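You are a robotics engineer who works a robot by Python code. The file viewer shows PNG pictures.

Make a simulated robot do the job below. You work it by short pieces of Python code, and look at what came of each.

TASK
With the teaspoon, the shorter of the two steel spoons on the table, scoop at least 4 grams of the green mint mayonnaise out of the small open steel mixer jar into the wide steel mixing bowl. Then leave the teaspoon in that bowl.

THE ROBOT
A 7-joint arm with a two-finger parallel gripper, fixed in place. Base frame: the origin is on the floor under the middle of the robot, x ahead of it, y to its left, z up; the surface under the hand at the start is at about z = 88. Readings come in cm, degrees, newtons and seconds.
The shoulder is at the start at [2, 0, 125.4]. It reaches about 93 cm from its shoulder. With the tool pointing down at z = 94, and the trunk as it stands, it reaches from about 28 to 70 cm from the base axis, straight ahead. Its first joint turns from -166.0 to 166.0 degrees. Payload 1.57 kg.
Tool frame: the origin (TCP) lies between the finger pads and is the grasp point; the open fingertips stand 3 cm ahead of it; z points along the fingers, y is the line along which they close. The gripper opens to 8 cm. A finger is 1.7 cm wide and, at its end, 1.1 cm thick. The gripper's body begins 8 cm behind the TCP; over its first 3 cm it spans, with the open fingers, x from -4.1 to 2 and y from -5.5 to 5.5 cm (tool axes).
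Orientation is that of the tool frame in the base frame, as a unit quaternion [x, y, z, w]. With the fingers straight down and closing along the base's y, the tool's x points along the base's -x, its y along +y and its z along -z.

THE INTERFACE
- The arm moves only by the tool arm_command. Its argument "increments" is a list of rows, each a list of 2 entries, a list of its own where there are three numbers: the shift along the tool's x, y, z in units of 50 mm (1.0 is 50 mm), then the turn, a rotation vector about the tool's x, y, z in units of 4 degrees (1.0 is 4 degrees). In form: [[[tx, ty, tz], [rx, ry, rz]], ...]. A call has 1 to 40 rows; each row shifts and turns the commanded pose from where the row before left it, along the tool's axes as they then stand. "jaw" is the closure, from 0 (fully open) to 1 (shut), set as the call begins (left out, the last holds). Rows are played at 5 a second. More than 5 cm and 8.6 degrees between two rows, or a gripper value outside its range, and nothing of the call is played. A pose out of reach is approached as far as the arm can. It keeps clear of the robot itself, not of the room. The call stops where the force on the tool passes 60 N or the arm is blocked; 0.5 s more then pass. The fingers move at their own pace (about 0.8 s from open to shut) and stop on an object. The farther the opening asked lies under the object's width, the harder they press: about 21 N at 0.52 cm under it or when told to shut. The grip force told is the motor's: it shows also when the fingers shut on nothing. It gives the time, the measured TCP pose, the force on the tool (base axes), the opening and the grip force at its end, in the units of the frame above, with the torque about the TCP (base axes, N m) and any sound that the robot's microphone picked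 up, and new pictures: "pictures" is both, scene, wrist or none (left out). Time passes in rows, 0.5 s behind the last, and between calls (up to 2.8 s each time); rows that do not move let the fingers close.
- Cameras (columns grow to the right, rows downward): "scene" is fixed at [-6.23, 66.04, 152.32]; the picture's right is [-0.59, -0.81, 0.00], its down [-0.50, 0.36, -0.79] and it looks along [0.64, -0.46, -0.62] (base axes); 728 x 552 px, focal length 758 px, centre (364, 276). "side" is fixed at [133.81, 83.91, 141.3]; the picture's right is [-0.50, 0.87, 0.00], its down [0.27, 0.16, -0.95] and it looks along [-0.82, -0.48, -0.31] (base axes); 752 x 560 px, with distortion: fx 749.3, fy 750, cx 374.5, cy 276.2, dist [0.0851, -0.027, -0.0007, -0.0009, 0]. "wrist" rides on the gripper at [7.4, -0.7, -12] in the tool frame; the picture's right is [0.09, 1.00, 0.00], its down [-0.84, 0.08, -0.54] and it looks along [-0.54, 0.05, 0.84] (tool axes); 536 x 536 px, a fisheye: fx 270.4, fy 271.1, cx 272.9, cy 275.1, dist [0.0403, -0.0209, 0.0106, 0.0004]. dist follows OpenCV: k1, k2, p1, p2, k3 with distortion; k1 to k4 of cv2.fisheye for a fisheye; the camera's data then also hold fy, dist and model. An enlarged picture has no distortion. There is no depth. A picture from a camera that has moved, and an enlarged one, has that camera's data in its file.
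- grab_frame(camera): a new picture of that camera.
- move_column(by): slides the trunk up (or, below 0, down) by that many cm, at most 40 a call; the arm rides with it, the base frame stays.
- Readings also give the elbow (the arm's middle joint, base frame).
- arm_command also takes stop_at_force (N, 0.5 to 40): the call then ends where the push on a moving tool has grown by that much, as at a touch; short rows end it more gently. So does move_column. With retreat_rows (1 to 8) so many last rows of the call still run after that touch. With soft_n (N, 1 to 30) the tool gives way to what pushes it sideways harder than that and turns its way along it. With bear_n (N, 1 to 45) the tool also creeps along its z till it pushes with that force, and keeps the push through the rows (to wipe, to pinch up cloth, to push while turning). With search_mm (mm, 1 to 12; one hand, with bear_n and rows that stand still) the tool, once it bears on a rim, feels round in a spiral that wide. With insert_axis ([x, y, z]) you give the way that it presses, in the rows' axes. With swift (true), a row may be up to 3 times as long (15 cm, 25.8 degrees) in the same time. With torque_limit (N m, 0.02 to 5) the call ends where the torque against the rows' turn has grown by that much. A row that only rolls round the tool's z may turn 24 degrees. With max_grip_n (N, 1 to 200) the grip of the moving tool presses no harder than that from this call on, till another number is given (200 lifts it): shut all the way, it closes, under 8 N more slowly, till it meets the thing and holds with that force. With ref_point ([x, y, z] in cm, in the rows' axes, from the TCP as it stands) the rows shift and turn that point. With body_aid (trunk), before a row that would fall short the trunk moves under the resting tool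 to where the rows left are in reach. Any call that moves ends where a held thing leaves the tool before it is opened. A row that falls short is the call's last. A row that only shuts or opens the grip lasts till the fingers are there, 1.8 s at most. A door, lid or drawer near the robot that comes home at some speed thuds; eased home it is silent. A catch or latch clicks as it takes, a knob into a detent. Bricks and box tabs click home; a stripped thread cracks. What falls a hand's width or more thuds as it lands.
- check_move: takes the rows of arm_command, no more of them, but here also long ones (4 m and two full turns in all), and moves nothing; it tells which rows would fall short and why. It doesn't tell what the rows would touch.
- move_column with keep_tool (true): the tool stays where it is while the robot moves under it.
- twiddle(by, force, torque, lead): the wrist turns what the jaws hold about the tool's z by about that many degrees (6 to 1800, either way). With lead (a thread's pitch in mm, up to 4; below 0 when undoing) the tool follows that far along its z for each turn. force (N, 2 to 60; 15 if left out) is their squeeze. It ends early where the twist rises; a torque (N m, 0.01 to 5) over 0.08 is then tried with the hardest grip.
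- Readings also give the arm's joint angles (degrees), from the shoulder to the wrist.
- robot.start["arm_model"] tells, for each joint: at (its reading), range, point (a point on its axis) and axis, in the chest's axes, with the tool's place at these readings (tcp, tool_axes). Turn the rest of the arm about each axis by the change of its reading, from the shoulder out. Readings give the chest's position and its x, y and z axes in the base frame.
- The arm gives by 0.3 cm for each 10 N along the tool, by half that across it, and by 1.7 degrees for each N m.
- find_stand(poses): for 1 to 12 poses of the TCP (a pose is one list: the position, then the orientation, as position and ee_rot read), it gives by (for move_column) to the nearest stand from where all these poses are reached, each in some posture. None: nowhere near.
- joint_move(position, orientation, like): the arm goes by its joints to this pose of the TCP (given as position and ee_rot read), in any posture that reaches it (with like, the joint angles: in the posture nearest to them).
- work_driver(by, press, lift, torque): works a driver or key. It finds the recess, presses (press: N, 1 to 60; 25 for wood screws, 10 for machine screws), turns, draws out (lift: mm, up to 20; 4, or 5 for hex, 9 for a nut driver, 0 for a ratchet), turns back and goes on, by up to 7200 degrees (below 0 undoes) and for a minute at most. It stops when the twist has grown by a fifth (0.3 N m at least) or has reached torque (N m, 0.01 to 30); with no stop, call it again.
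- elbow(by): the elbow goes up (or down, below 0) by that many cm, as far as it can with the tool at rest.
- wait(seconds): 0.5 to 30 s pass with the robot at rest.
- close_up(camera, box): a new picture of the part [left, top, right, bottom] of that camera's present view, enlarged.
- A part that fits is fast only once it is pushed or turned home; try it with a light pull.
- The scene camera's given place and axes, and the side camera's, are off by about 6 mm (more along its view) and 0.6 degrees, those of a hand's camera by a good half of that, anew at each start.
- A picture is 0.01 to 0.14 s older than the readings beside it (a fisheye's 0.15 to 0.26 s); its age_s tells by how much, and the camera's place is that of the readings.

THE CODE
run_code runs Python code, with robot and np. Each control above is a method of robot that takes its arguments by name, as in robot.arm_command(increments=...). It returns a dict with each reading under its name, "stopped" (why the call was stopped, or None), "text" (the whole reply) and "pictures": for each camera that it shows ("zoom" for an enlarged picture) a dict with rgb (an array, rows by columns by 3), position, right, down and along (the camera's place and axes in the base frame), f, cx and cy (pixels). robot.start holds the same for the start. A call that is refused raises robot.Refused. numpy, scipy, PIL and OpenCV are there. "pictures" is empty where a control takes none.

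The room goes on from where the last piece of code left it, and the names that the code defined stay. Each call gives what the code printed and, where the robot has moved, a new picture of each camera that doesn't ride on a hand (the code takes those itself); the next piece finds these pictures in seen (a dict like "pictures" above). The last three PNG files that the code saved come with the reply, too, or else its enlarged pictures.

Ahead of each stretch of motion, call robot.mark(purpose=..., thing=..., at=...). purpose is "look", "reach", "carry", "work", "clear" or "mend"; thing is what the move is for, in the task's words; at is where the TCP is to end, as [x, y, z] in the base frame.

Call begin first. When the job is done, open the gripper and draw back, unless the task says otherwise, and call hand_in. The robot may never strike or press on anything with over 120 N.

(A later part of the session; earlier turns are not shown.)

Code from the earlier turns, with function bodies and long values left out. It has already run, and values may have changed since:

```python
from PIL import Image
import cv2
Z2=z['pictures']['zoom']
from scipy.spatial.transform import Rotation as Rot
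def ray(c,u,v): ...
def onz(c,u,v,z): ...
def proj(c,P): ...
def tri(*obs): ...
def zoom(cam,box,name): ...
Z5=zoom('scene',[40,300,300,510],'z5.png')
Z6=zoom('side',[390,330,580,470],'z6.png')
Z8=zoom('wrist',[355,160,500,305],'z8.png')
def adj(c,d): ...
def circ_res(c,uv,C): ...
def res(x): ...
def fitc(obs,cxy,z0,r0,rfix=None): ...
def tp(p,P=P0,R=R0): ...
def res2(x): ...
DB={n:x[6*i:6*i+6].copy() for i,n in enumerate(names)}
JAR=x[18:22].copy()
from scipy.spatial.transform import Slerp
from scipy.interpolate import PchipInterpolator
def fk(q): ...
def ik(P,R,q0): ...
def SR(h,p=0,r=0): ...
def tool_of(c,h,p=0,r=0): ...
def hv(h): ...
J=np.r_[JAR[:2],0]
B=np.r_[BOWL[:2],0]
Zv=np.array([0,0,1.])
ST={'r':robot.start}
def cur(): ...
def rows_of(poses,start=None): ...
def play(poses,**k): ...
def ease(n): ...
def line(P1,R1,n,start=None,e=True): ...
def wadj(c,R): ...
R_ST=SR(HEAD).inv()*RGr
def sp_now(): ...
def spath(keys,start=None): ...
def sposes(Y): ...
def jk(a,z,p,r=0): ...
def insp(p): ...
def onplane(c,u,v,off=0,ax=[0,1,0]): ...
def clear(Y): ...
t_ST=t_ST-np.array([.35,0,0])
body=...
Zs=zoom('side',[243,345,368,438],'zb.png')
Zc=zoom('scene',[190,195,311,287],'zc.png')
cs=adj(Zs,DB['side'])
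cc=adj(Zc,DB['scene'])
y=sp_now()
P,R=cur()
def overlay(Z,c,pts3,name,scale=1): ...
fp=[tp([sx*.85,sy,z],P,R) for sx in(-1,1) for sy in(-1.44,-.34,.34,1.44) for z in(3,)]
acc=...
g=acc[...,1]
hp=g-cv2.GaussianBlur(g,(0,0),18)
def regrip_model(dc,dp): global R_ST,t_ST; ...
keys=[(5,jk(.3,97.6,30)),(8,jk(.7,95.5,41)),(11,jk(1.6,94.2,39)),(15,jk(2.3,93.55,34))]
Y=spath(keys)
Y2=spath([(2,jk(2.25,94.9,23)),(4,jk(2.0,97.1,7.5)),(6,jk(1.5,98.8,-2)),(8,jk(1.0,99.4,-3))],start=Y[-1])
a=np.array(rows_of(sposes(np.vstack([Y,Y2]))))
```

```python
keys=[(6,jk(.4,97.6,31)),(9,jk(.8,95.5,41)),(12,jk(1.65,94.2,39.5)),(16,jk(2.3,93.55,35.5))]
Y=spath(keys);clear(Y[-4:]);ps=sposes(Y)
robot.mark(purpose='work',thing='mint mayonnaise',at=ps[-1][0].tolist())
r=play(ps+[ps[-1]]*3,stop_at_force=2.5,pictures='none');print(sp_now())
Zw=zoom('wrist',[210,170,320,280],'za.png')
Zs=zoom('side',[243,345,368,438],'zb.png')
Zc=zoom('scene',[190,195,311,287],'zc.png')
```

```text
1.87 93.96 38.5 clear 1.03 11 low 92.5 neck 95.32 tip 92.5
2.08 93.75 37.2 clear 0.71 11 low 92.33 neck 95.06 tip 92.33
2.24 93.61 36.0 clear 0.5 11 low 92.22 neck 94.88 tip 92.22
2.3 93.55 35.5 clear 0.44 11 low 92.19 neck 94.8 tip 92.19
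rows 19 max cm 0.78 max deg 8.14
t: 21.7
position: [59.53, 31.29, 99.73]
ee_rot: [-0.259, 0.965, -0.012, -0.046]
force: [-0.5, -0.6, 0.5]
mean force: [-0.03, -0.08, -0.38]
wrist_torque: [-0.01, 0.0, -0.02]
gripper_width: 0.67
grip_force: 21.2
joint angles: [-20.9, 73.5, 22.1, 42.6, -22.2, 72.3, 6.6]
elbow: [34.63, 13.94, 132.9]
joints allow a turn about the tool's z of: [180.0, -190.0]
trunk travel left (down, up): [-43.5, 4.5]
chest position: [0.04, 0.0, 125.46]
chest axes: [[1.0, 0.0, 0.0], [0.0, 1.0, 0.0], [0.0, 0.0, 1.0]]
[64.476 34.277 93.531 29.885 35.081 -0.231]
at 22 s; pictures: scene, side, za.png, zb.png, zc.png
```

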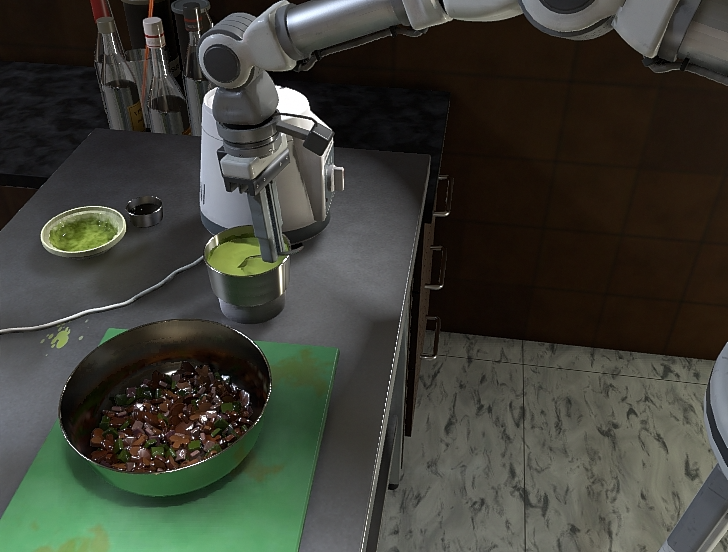

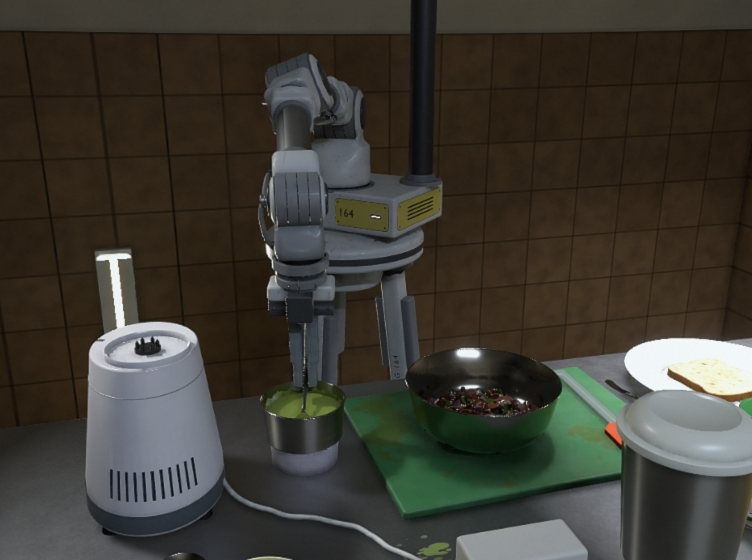

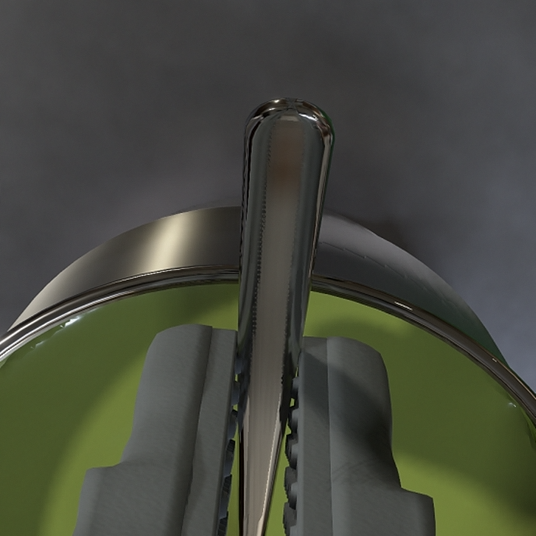

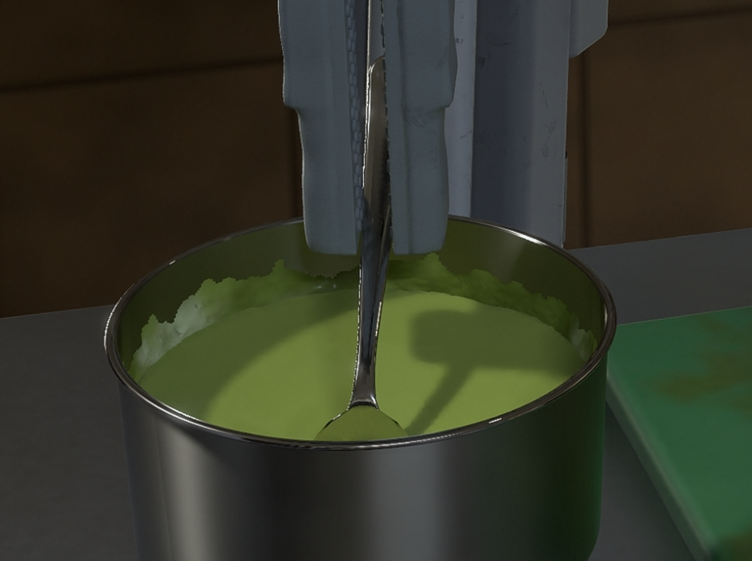

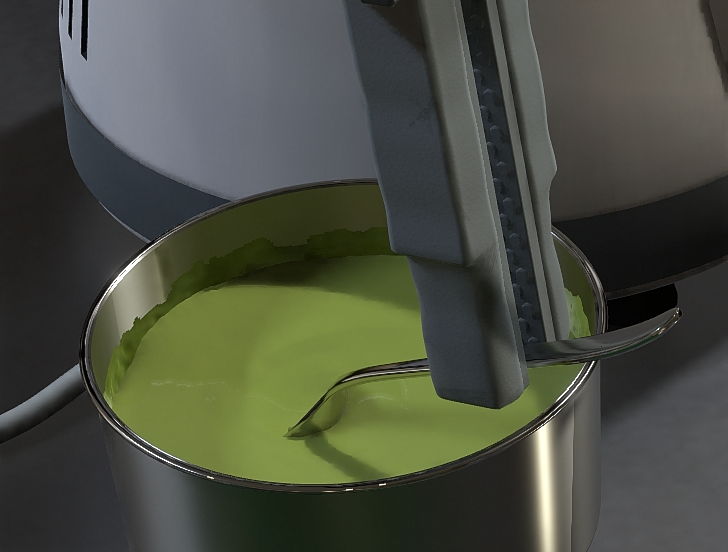

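```python
Y=np.array([jk(2.3,94.05,31.5),jk(2.3,95.1,23.6),jk(2.2,96.25,15.3),jk(2.05,97.4,7.0),jk(1.8,98.45,0),jk(1.5,99.1,-2.5),jk(1.3,99.4,-3)]);clear(Y);ps=sposes(Y)
robot.mark(purpose='work',thing='mint mayonnaise',at=ps[-1][0].tolist())
r=play(ps,pictures='none');print(sp_now())
Zw=zoom('wrist',[190,170,350,330],'za.png')
Zs=zoom('side',[243,345,368,438],'zb.png')
Zc=zoom('scene',[190,195,311,287],'zc.png')
```

```text
2.3 94.05 31.5 clear 0.32 11 low 92.74 neck 95.17 tip 92.82
2.3 95.1 23.6 clear 0.31 12 low 93.89 neck 95.93 tip 94.16
2.2 96.25 15.3 clear 0.4 12 low 95.16 neck 96.76 tip 95.63
2.05 97.4 7.0 clear 0.52 12 low 96.31 neck 97.58 tip 97.11
1.8 98.45 0.0 clear 0.71 12 low 97.17 neck 98.35 tip 98.45
1.5 99.1 -2.5 clear 1.11 12 low 97.5 neck 98.9 tip 99.2
1.3 99.4 -3.0 clear 1.41 12 low 97.73 neck 99.18 tip 99.52
rows 7 max cm 0.76 max deg 8.3
t: 23.5
position: [56.61, 29.33, 100.73]
ee_rot: [-0.248, 0.928, 0.074, 0.267]
force: [0.7, 0.4, -0.2]
wrist_torque: [-0.04, 0.03, 0.02]
gripper_width: 0.67
grip_force: 21.1
joint angles: [-26.4, 48.1, 1.8, 100.0, -30.9, -0.5, 28.2]
elbow: [27.97, 13.15, 146.77]
joints allow a turn about the tool's z of: [270.0, -270.0]
trunk travel left (down, up): [-43.5, 4.5]
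chest position: [0.03, -0.01, 125.46]
chest axes: [[1.0, 0.0, 0.0001], [0.0, 1.0, 0.0001], [-0.0001, -0.0001, 1.0]]
[63.794 33.607 99.347 29.839 -2.544  0.119]
at 24 s; pictures: scene, side, za.png, zb.png, zc.png
```

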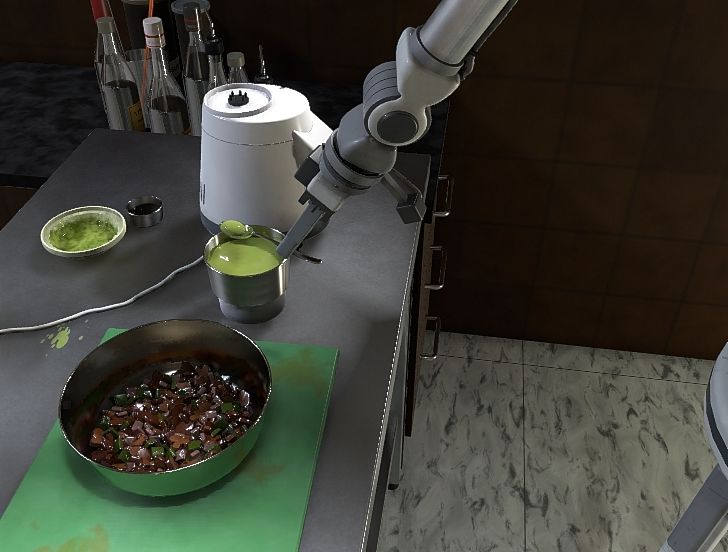

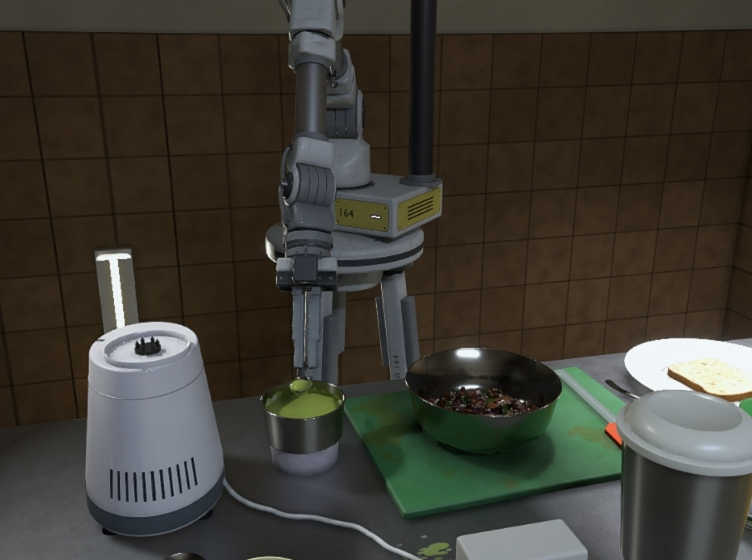

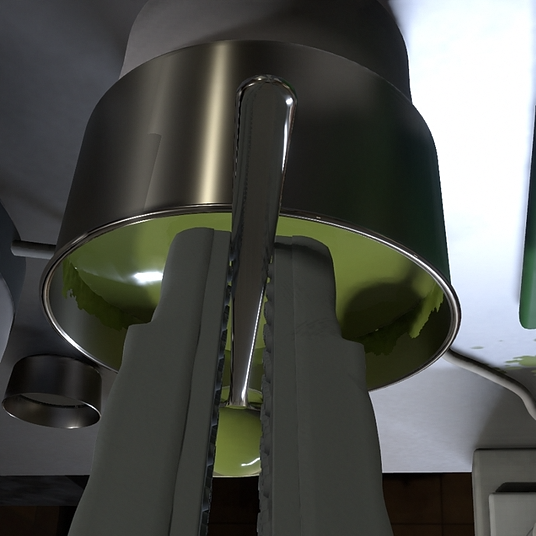

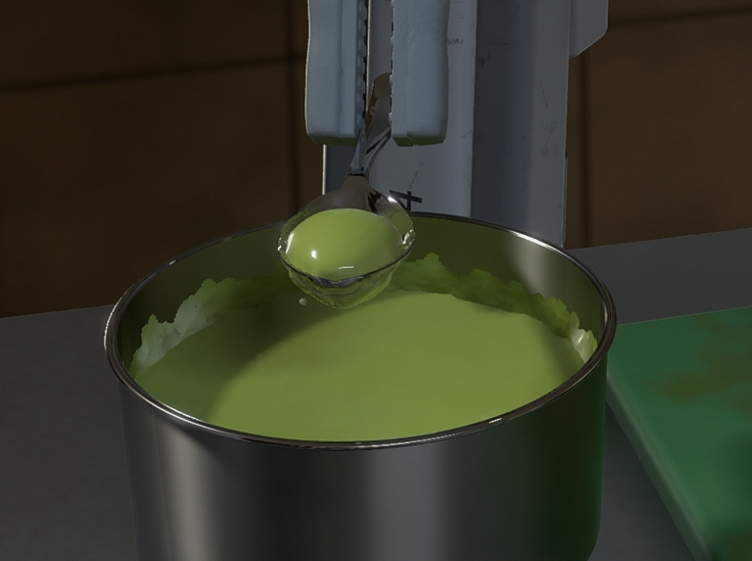

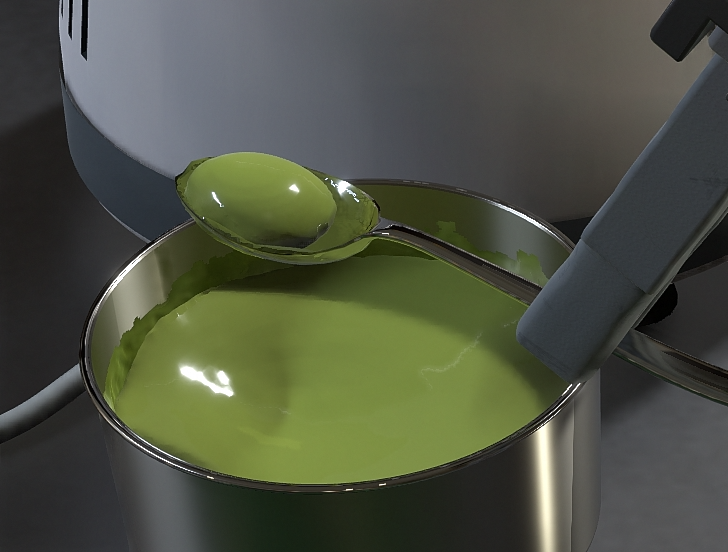

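```python
print('food',tri((adj(Z5,DB['scene']),388,368),(adj(Z8,DB['wrist']),237,189)),tri((adj(Z5,DB['scene']),428,380),(adj(Z8,DB['wrist']),222,150)),tri((adj(Z5,DB['scene']),388,368),(adj(Z6,DB['side']),452,276)))
HB=36
def bk(a,l,z,p,r=0,h=HB):return np.r_[B+a*hv(HB)+l*hv(HB+90)+z*Zv,h,p,r]
y0=sp_now();y1=bk(0,0,100.0,-2)
n=13;Y=np.array([y0+(y1-y0)*t for t in ease(n)]);Y[:,2]+=1.3*np.sin(np.pi*np.arange(1,n+1)/n)
ps=sposes(Y);print(robot.check_move(increments=rows_of(ps))['text'])
robot.mark(purpose='carry',thing='mint mayonnaise',at=ps[-1][0].tolist())
r=play(ps,pictures='none');print(sp_now())
Zs=zoom('side',[410,335,560,445],'zb.png')
Zc=zoom('scene',[70,310,270,462],'zc.png')
```

```text
food (array([41.34 , 51.638, 93.896]), [1.17, 1.17]) (array([39.776, 50.393, 93.625]), [1.6, 1.6]) (array([43.111, 52.382, 93.1  ]), [0.47, 0.47])
every row is in reach
rows 13 max cm 2.71 max deg 0.71
t: 26.8
position: [39.99, 46.01, 101.45]
ee_rot: [-0.295, 0.915, 0.086, 0.262]
force: [-0.6, 0.5, 0.0]
wrist_torque: [0.0, -0.01, 0.0]
gripper_width: 0.67
grip_force: 21.0
joint angles: [-66.3, 46.8, -16.0, 104.3, -15.9, -0.1, 38.4]
elbow: [14.47, 25.72, 147.43]
joints allow a turn about the tool's z of: [310.0, -350.0]
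trunk travel left (down, up): [-43.5, 4.5]
chest position: [0.04, 0.0, 125.46]
chest axes: [[1.0, 0.0, 0.0], [0.0, 1.0, 0.0], [0.0, 0.0, 1.0]]
[ 46.705  50.984 100.042  35.625  -2.375  -0.003]
at 27 s; pictures: scene, side, zb.png, zc.png
```

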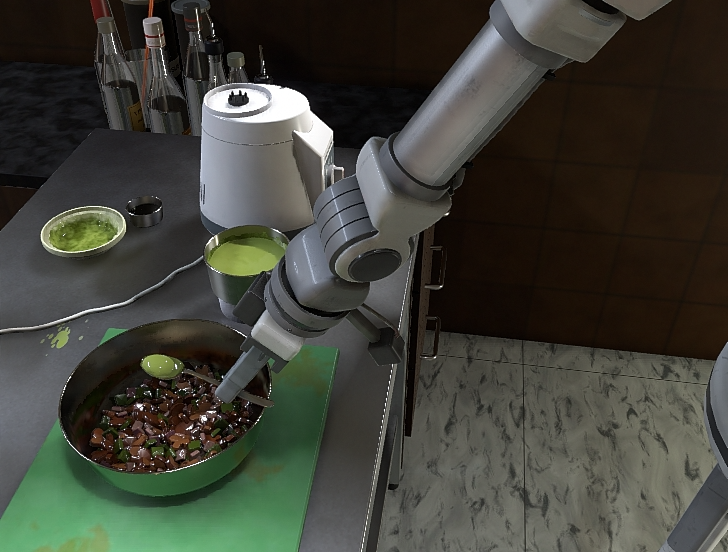

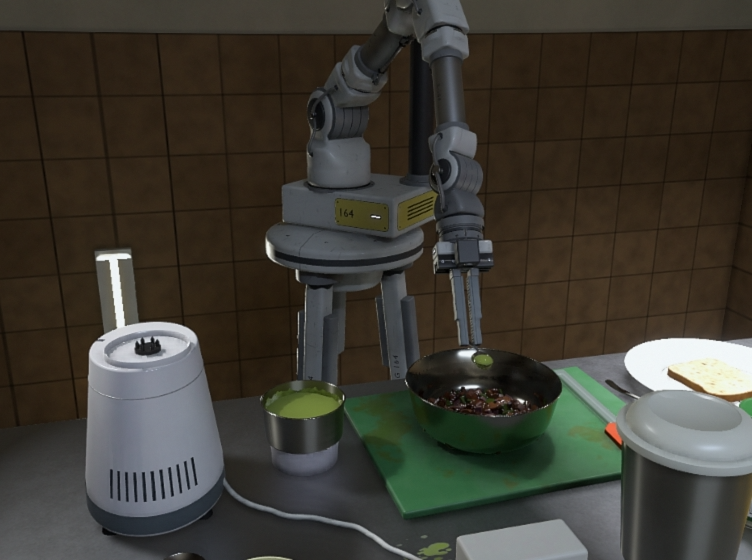

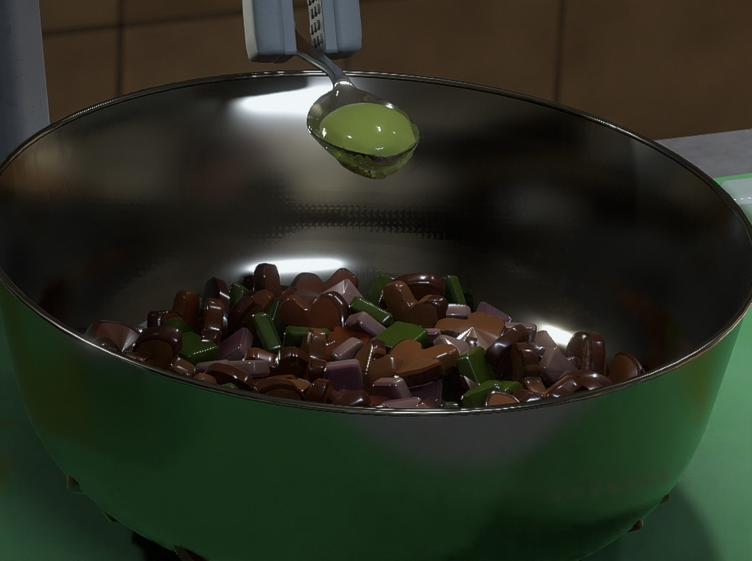

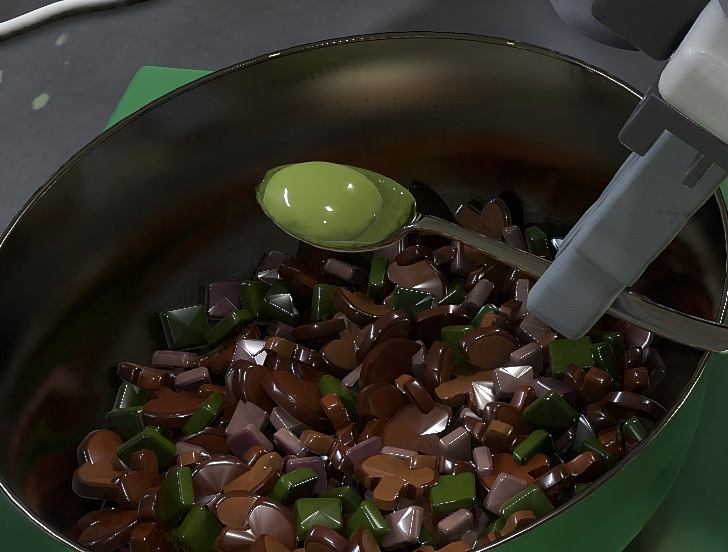

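```python
P,R=cur();Wb=zoom('wrist',[130,150,410,430],'za.png')
def ortho(c,rgb,z,half=8,n=160):
    g=np.linspace(-half,half,n);X,Yy=np.meshgrid(B[0]+g,B[1]-g)
    uv=proj(c,np.c_[X.ravel(),Yy.ravel(),np.full(n*n,z)]).astype(np.float32).reshape(n,n,2)
    return cv2.remap(rgb,uv[...,0],uv[...,1],cv2.INTER_LINEAR)
def feat(im):
    im=cv2.GaussianBlur(im.astype(np.float32),(0,0),1.5);f=(im[...,1]-im[...,0])/(im.sum(2)+15);return f-cv2.GaussianBlur(f,(0,0),12)
c5=adj(Z5,DB['scene']);c8=adj(Z8,DB['wrist'])
g=np.linspace(-8,8,160);rr=np.hypot(*np.meshgrid(g,g))
for z in np.arange(90,95,.4):
    a=feat(ortho(c5,Z5['rgb'],z));b=feat(ortho(c8,Z8['rgb'],z))
    print(round(z,1),[round(np.corrcoef(a[m],b[m])[0,1],2) for m in(rr<3,(rr>3)&(rr<5),(rr>5)&(rr<7))])
Image.fromarray(np.hstack([ortho(c5,Z5['rgb'],92,9,500),ortho(c8,Z8['rgb'],92,9,500)])).save('zb.png')
def sline(y0,y1,n,e=None):
    sl=Slerp([0,1],Rot.concatenate([SR(*y0[3:]),SR(*y1[3:])]))
    if e is None:
        v=np.minimum(np.minimum(np.arange(1,n+1),np.arange(n,0,-1))/2.5,1);e=np.cumsum(v)/v.sum()
    return np.array([np.r_[y0[:3]+(y1[:3]-y0[:3])*t,sl(min(t,1)).as_euler('ZYX',degrees=True)] for t in e])
Y=sline(sp_now(),bk(0,0,96.3,50,85,HB+14),14);ps=sposes(Y);print(Y.round(1))
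print(np.linalg.norm(np.array(rows_of(ps))[:,1],axis=1)*4)
print(robot.check_move(increments=rows_of(ps))['text'])
q=np.array(ST['r']['joint angles'])
for p in ps:
    q,e=ik(*p,q);print(q.round(0),round(e,2),min(tp([a,b,-8],*p)[2] for a in(-4.1,2) for b in(-5.5,5.5)).round(1),tp([.85,0,3],*p).round(1))
```

```text
90.0 [np.float64(0.02), np.float64(-0.16), np.float64(-0.1)]
90.4 [np.float64(-0.08), np.float64(-0.14), np.float64(-0.12)]
90.8 [np.float64(0.03), np.float64(-0.0), np.float64(-0.0)]
91.2 [np.float64(0.4), np.float64(0.31), np.float64(0.31)]
91.6 [np.float64(0.54), np.float64(0.59), np.float64(0.53)]
92.0 [np.float64(0.3), np.float64(0.57), np.float64(0.38)]
92.4 [np.float64(0.03), np.float64(0.3), np.float64(0.03)]
92.8 [np.float64(-0.03), np.float64(0.07), np.float64(-0.27)]
93.2 [np.float64(0.05), np.float64(-0.1), np.float64(-0.31)]
93.6 [np.float64(0.08), np.float64(-0.26), np.float64(-0.12)]
94.0 [np.float64(-0.02), np.float64(-0.24), np.float64(0.07)]
94.4 [np.float64(-0.03), np.float64(-0.05), np.float64(0.09)]
94.8 [np.float64(0.1), np.float64(0.04), np.float64(0.04)]
[[46.7 51.  99.9 34.8 -0.7  2.4]
 [46.7 51.  99.7 33.3  2.7  7. ]
 [46.7 51.  99.4 31.9  7.2 12.7]
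 [46.7 51.  99.1 30.9 11.7 18.4]
 [46.7 51.  98.8 30.3 16.4 24.1]
 [46.7 51.  98.5 30.2 21.1 29.9]
 [46.7 51.  98.2 30.7 25.7 35.9]
 [46.7 51.  97.9 31.7 30.3 42.2]
 [46.7 51.  97.6 33.4 34.8 48.9]
 [46.7 51.  97.3 35.8 39.  56.2]
 [46.7 51.  97.  39.1 42.9 64.2]
 [46.7 51.  96.7 43.4 46.5 73.1]
 [46.7 51.  96.4 47.6 48.9 80.9]
 [46.7 51.  96.3 50.  50.  85. ]]
[2.989 5.978 7.472 7.472 7.472 7.472 7.472 7.472 7.472 7.472 7.472 7.472
 5.978 2.989]
every row is in reach
[-62.  46. -11. 103. -16.   2.  38.] 0.0 107.2 [40.6 46.6 98.5]
[-52.  45.  -1. 102. -16.   5.  35.] 0.0 107.3 [40.3 46.8 98.8]
[-41.  46.  10.  99. -13.  10.  31.] 0.0 107.3 [40.1 47.1 99.1]
[-32.  48.  20.  97. -10.  15.  28.] 0.0 107.3 [40.  47.3 99.4]
[-25.  51.  27.  94.  -7.  20.  25.] 0.0 107.2 [39.9 47.5 99.7]
[-20.  54.  32.  91.  -3.  24.  23.] 0.0 107.1 [ 40.   47.7 100.1]
[-16.  58.  37.  88.  -0.  29.  21.] 0.0 106.8 [ 40.1  47.8 100.5]
[-12.  61.  40.  85.   3.  34.  20.] 0.0 105.8 [ 40.3  47.9 100.8]
[-10.  65.  43.  81.   6.  38.  19.] 0.0 104.8 [ 40.6  48.  101.1]
[-8. 69. 45. 78.  9. 43. 19.] 0.0 103.7 [ 40.9  48.  101.4]
[-6. 73. 46. 74. 11. 47. 20.] 0.0 102.5 [ 41.4  48.  101.6]
[-5. 76. 48. 71. 14. 51. 21.] 0.0 101.4 [ 41.8  48.  101.8]
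[-4. 80. 49. 68. 16. 55. 21.] 0.0 100.4 [ 42.3  48.  101.9]
[-4. 81. 49. 66. 17. 56. 22.] 0.0 99.9 [ 42.5  47.9 101.9]
at 27 s; pictures: scene, side, za.png, zb.png
```

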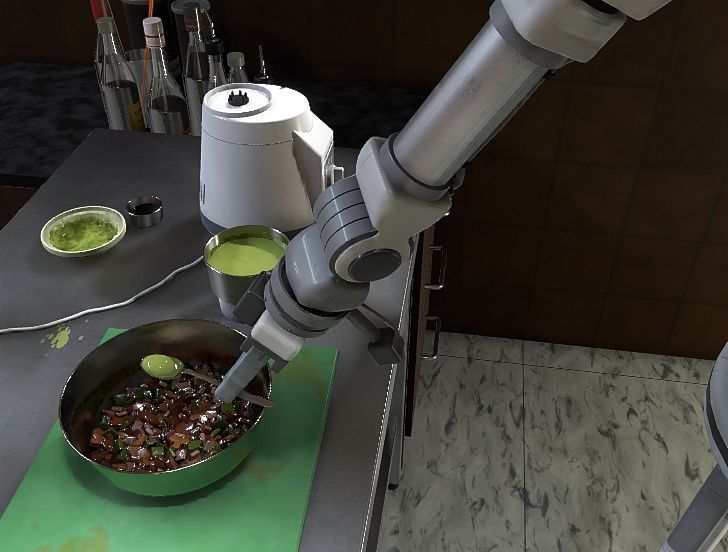

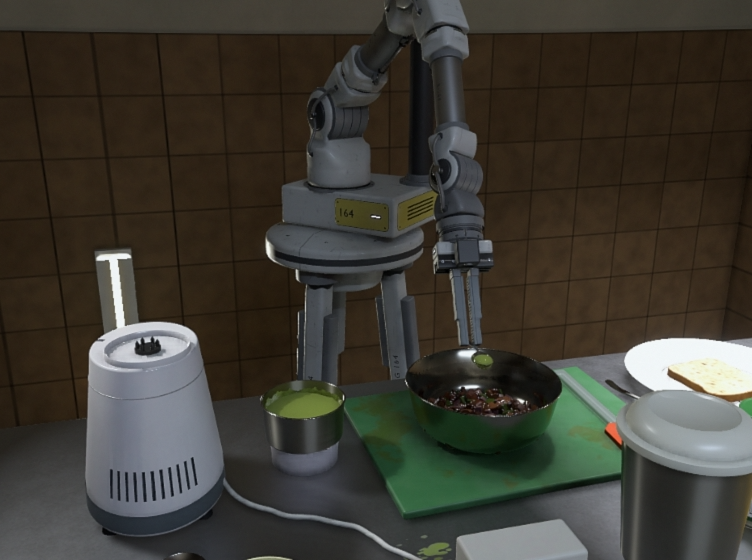

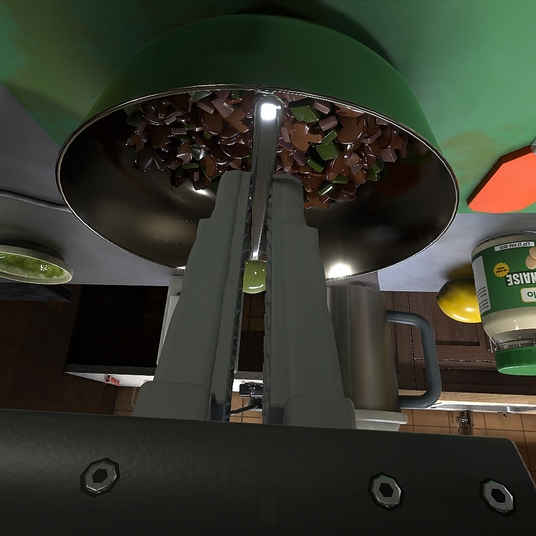

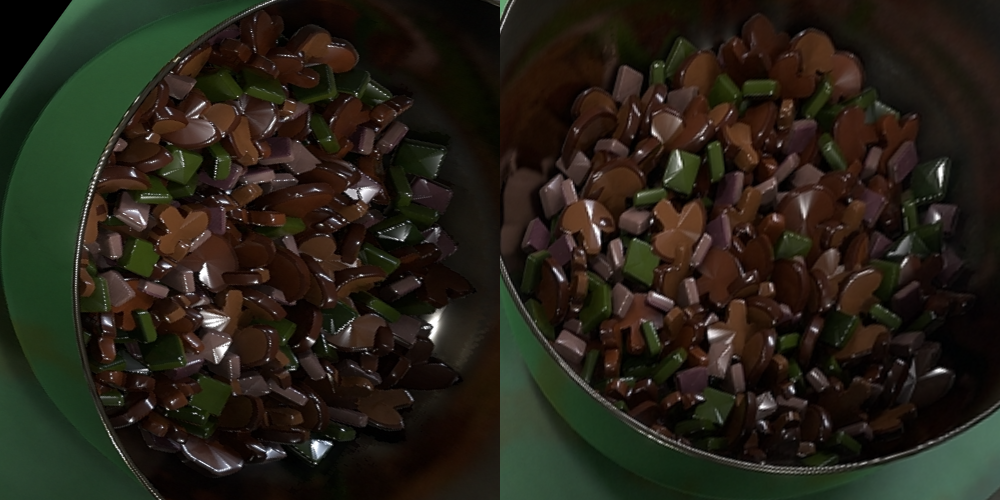

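```python
YD=bk(0,-.5,95.7,53,78,46)
Y=sline(sp_now(),YD,13);ps=sposes(Y)
print([min(tp([a,b,zz],*p)[2] for a in(-4.1,2) for b in(-6,6) for zz in(-8,-12)).round(1) for p in ps])
print(robot.check_move(increments=rows_of(ps))['text'])
robot.mark(purpose='work',thing='mint mayonnaise',at=ps[-1][0].tolist())
r=play(ps+[ps[-1]]*4,pictures='none');print(sp_now())
Zw=zoom('wrist',[190,190,350,350],'za.png')
Zs=zoom('side',[420,345,545,438],'zb.png')
Zc=zoom('scene',[100,350,240,456],'zc.png')
```

```text
[np.float64(107.2), np.float64(107.3), np.float64(107.3), np.float64(107.3), np.float64(107.2), np.float64(107.0), np.float64(106.3), np.float64(105.3), np.float64(104.2), np.float64(103.0), np.float64(101.8), np.float64(100.8), np.float64(100.3)]
every row is in reach
rows 17 max cm 0.7 max deg 7.86
t: 30.3
position: [44.95, 45.86, 102.39]
ee_rot: [0.083, 0.863, 0.373, -0.329]
force: [-0.4, 0.0, -0.7]
mean force: [0.1, -0.03, -0.13]
wrist_torque: [-0.03, 0.01, 0.02]
gripper_width: 0.67
grip_force: 20.7
joint angles: [-5.9, 80.1, 48.9, 63.5, 11.8, 58.5, 28.0]
elbow: [37.53, 5.93, 129.39]
joints allow a turn about the tool's z of: [160.0, -230.0]
trunk travel left (down, up): [-43.5, 4.5]
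chest position: [-0.05, 0.01, 125.36]
chest axes: [[1.0, 0.0, 0.0], [0.0, 1.0, 0.0], [0.0, 0.0, 1.0]]
[47.021 50.513 95.617 46.027 53.044 77.628]
at 31 s; pictures: scene, side, za.png, zb.png, zc.png
```

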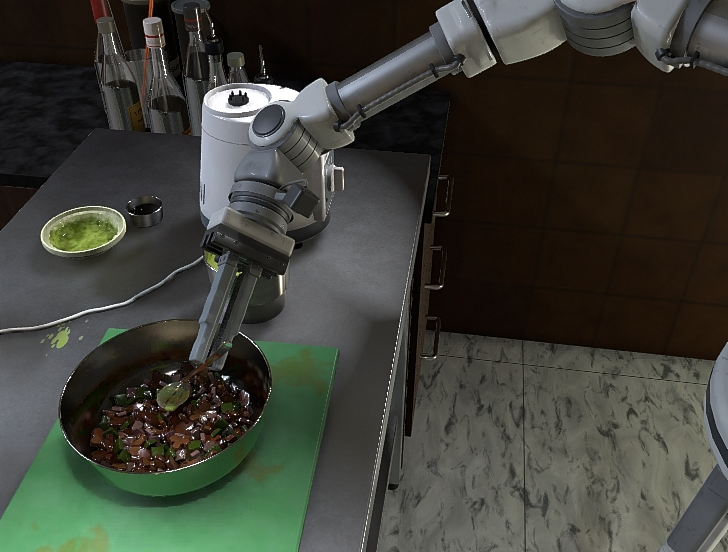

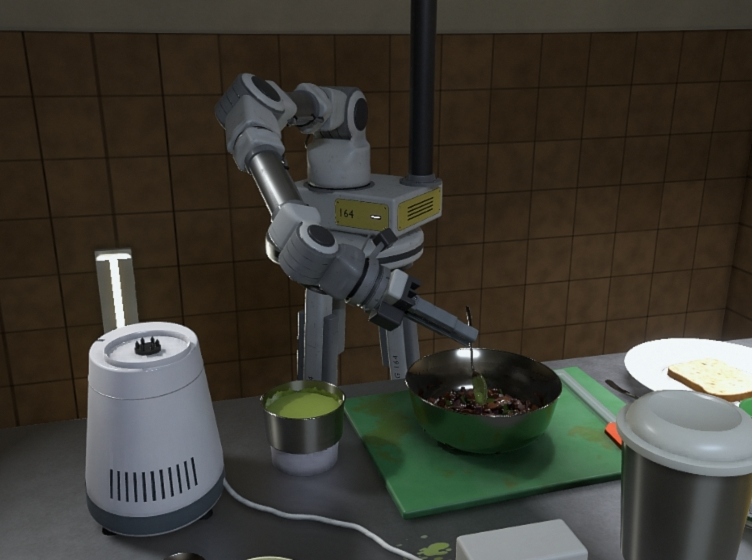

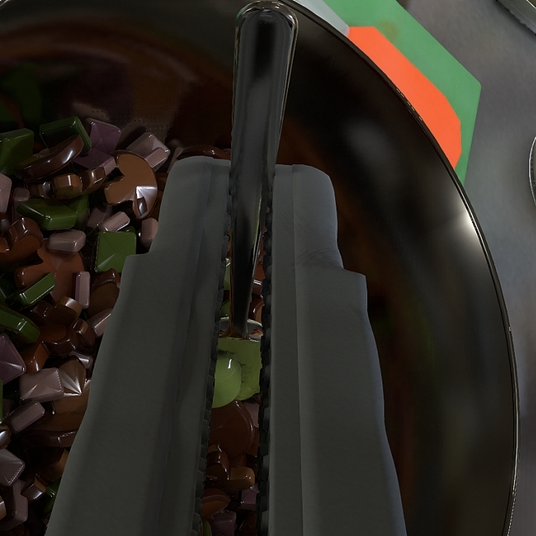

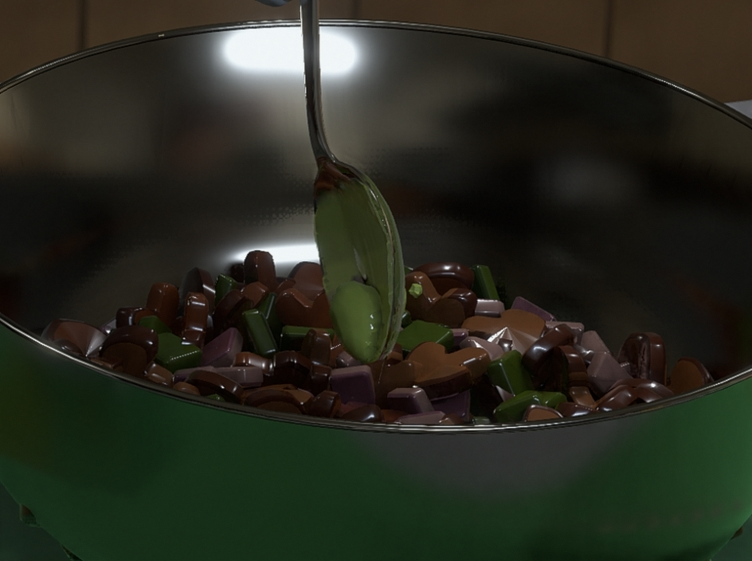

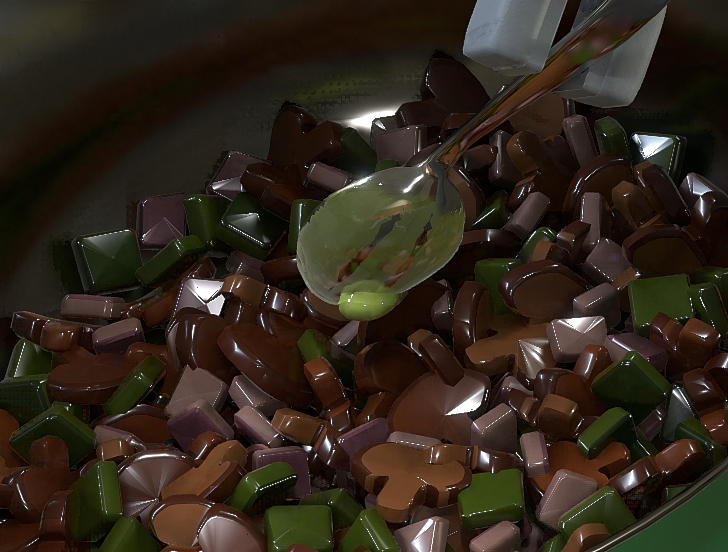

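```python
Zw=zoom('wrist',[220,250,310,340],'za.png')
Zs=zoom('side',[420,345,545,438],'zb.png')
Zc=zoom('scene',[110,360,231,452],'zc.png')
```

```text
at 34 s; pictures: za.png, zb.png, zc.png
```

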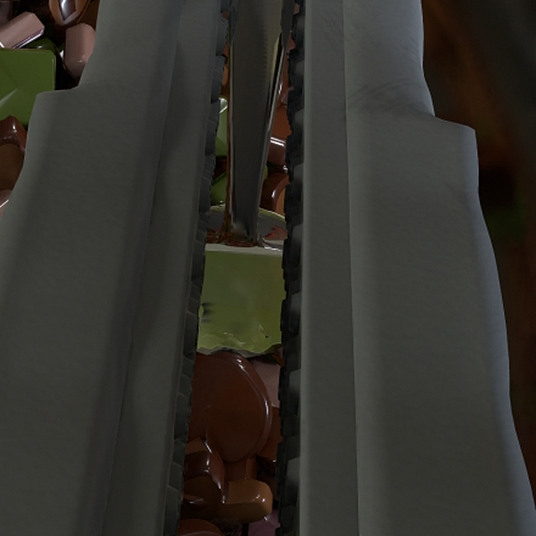

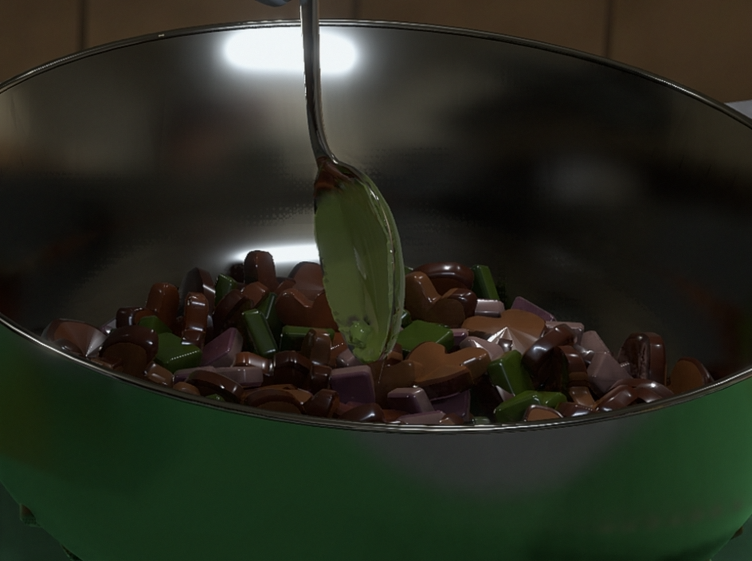

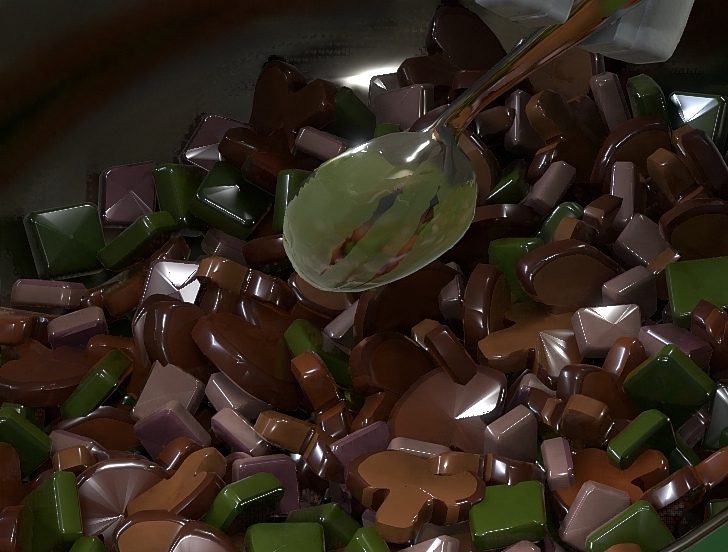

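```python
REF=(cs,cc)
def jarpics():
    a=robot.close_up(camera='side',box=[243,345,368,438])['pictures']['zoom'];b=robot.close_up(camera='scene',box=[190,195,311,287])['pictures']['zoom']
    return adj(a,DB['side']),adj(b,DB['scene'])
L1=jarpics()
def unwrap(c,a0,a1):
    an=np.radians(np.linspace(a0,a1,600));zz=np.linspace(96.9,94.1,281);A,Zz=np.meshgrid(an,zz)
    uv=proj(c,np.c_[J[0]+4.94*np.cos(A.ravel()),J[1]+4.94*np.sin(A.ravel()),Zz.ravel()]).astype(np.float32).reshape(281,600,2)
    return cv2.remap(c['rgb'],uv[...,0],uv[...,1],cv2.INTER_CUBIC)
Image.fromarray(np.clip(np.vstack([unwrap(c,140,280) for c in(adj(Z2,DB['side']),REF[0],L1[0])])*1.6,0,255).astype(np.uint8)).save('za.png')
def to_jar():
    y0=sp_now();y1=jk(.6,97.6,40);n=15
    Y=sline(y0,y1,n)
    f=PchipInterpolator([-1,0,3,8,12,15,16],[0,0,.06,.52,.93,1,1])(np.arange(1,n+1))
    Y[:,:2]=y0[:2]+f[:,None]*(y1[:2]-y0[:2])
    Y[:,2]=PchipInterpolator([-1,0,4,7,10,13,15,18],[y0[2],y0[2],99.5,101,100.8,99.4,97.6,95.3])(np.arange(1,n+1))
    D=np.array([jk(.68,96.6,40.5),jk(.82,95.7,41),jk(1.05,95.0,40.7),jk(1.35,94.53,40.2),jk(1.65,94.2,39.5),jk(1.9,93.94,38.4),jk(2.12,93.72,37),jk(2.28,93.57,35.9),jk(2.35,93.5,35.4)])
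    return Y,D
Y,D=to_jar();ps=sposes(np.vstack([Y,D]));clear(D[-3:])
for y,p in zip(Y,ps):
    tip=y[:3]+SR(*y[3:]).apply([2.35,0,0]);print(tip.round(1),round(np.linalg.norm(tip[:2]-B[:2]),1),round(np.linalg.norm(tip[:2]-J[:2]),1),tp([0,0,-22.5],*p).round(0),tp([0,-6,-9],*p).round(0))
print(robot.check_move(increments=rows_of(ps))['text'])
a=np.array(rows_of(ps));print(np.linalg.norm(a[:,0],axis=1).max()*5,np.linalg.norm(a[:,1],axis=1).max()*4)
Image.fromarray(L1[0]['rgb']).save('zb.png')
```

```text
2.12 93.72 37.0 clear 0.67 11 low 92.31 neck 95.02 tip 92.31
2.28 93.57 35.9 clear 0.49 11 low 92.19 neck 94.84 tip 92.19
2.35 93.5 35.4 clear 0.43 11 low 92.14 neck 94.75 tip 92.14
[48.2 51.4 94.2] 1.5 23.3 [ 57.  31. 115.] [ 47.  35. 104.]
[48.5 51.  95.4] 1.9 22.8 [ 57.  31. 117.] [ 48.  35. 106.]
[49.1 50.4 96.7] 2.4 22.1 [ 57.  32. 120.] [ 49.  35. 108.]
[50.  49.5 97.7] 3.6 20.8 [ 58.  33. 122.] [ 50.  35. 109.]
[51.4 48.  98.4] 5.5 18.7 [ 59.  33. 124.] [ 52.  34. 111.]
[53.1 46.2 99. ] 8.0 16.2 [ 60.  33. 125.] [ 53.  33. 112.]
[55.  44.3 99.2] 10.7 13.6 [ 61.  32. 126.] [ 55.  31. 113.]
[56.7 42.4 99.2] 13.1 11.1 [ 62.  32. 127.] [ 57.  30. 114.]
[58.5 40.5 99.2] 15.8 8.5 [ 63.  32. 128.] [ 59.  29. 114.]
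[60.6 38.4 99.1] 18.7 5.7 [ 64.  31. 128.] [ 60.  27. 115.]
[62.3 36.5 98.9] 21.3 3.5 [ 64.  31. 129.] [ 62.  26. 115.]
[63.5 35.4 98.4] 22.9 2.5 [ 64.  31. 129.] [ 63.  26. 115.]
[64.1 34.8 97.8] 23.7 2.3 [ 63.  32. 128.] [ 63.  26. 114.]
[64.5 34.4 97. ] 24.3 2.3 [ 63.  32. 127.] [ 63.  26. 114.]
[64.7 34.2 96.1] 24.6 2.4 [ 62.  33. 126.] [ 63.  26. 113.]
every row is in reach
2.677139919432525 5.060084352578331
at 37 s; pictures: scene, side, za.png, zb.png
```

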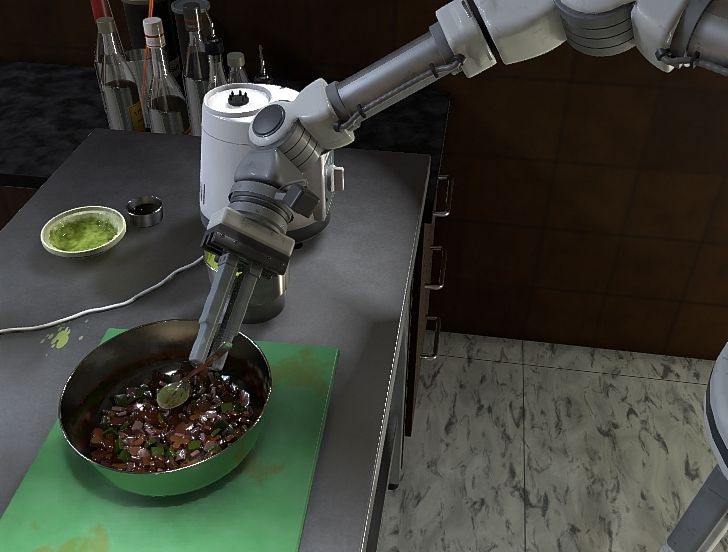

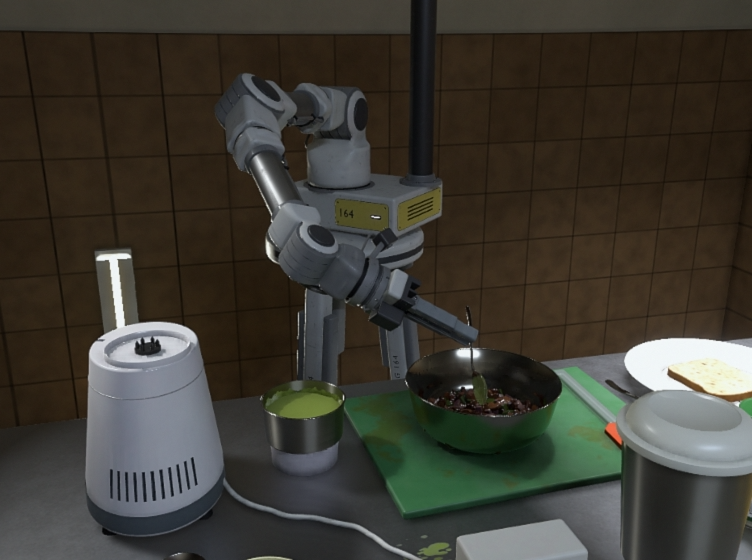

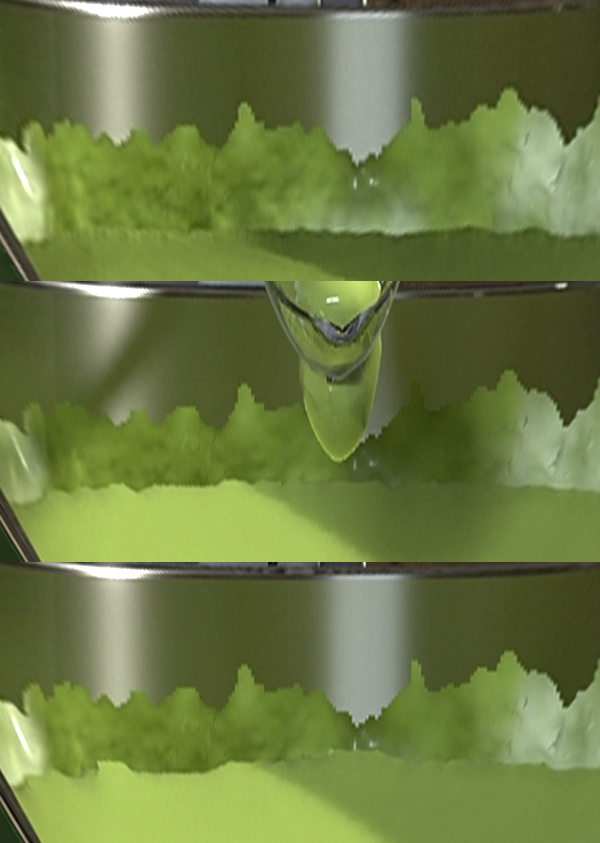

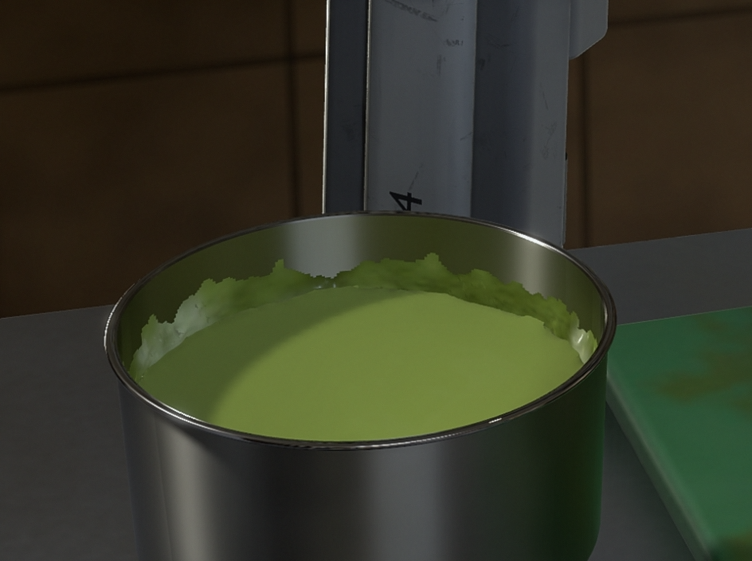

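```python
LIFT=np.array([jk(2.35,94.1,31.2),jk(2.32,95.15,23.3),jk(2.2,96.3,15.0),jk(2.05,97.45,6.7),jk(1.8,98.55,-1),jk(1.5,99.2,-3.5),jk(1.3,99.5,-4)])
def scoop():
    Y,D=to_jar();ps=sposes(np.vstack([Y,D]))
    robot.mark(purpose='work',thing='mint mayonnaise',at=ps[-1][0].tolist())
    r=play(ps+[ps[-1]]*3,pictures='none');print(sp_now()-D[-1])
    assert r['stopped'] is None and np.abs(sp_now()-D[-1])[:3].max()<.4
    ps=sposes(LIFT)
    robot.mark(purpose='work',thing='mint mayonnaise',at=ps[-1][0].tolist())
    r=play(ps,pictures='none');print(sp_now())
scoop()
Zw=zoom('wrist',[190,170,350,330],'za.png')
Zs=zoom('side',[243,345,368,438],'zb.png')
Zc=zoom('scene',[190,195,311,287],'zc.png')
```

```text
rows 27 max cm 2.68 max deg 5.06
t: 42.7
position: [59.6, 31.23, 99.72]
ee_rot: [-0.259, 0.965, -0.009, -0.051]
force: [0.4, 0.5, 0.0]
mean force: [-0.1, -0.13, -0.29]
wrist_torque: [0.0, 0.01, -0.01]
gripper_width: 0.67
grip_force: 21.5
joint angles: [-20.2, 74.6, 24.6, 40.9, -24.3, 74.0, 6.7]
elbow: [34.78, 13.42, 132.25]
joints allow a turn about the tool's z of: [180.0, -190.0]
trunk travel left (down, up): [-43.5, 4.5]
chest position: [-0.05, 0.01, 125.36]
chest axes: [[1.0, 0.0, 0.0], [0.0, 1.0, 0.0], [0.0, 0.0, 1.0]]
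[-0.14   0.051 -0.025  0.202  0.144  0.357]
rows 7 max cm 0.78 max deg 8.3
t: 44.6
position: [56.49, 29.31, 100.65]
ee_rot: [-0.248, 0.924, 0.076, 0.279]
force: [0.7, -0.5, -0.4]
wrist_torque: [-0.03, 0.02, -0.02]
gripper_width: 0.69
grip_force: 20.7
joint angles: [-29.4, 48.2, -2.1, 101.1, -38.5, -3.9, 37.6]
elbow: [27.31, 14.01, 147.07]
joints allow a turn about the tool's z of: [310.0, -300.0]
trunk travel left (down, up): [-43.5, 4.5]
chest position: [0.04, -0.01, 125.38]
chest axes: [[1.0, 0.0, 0.0], [0.0, 1.0, -0.0001], [0.0, 0.0001, 1.0]]
[63.698 33.609 99.48  29.922 -4.002 -0.04 ]
at 45 s; pictures: scene, side, za.png, zb.png, zc.png
```

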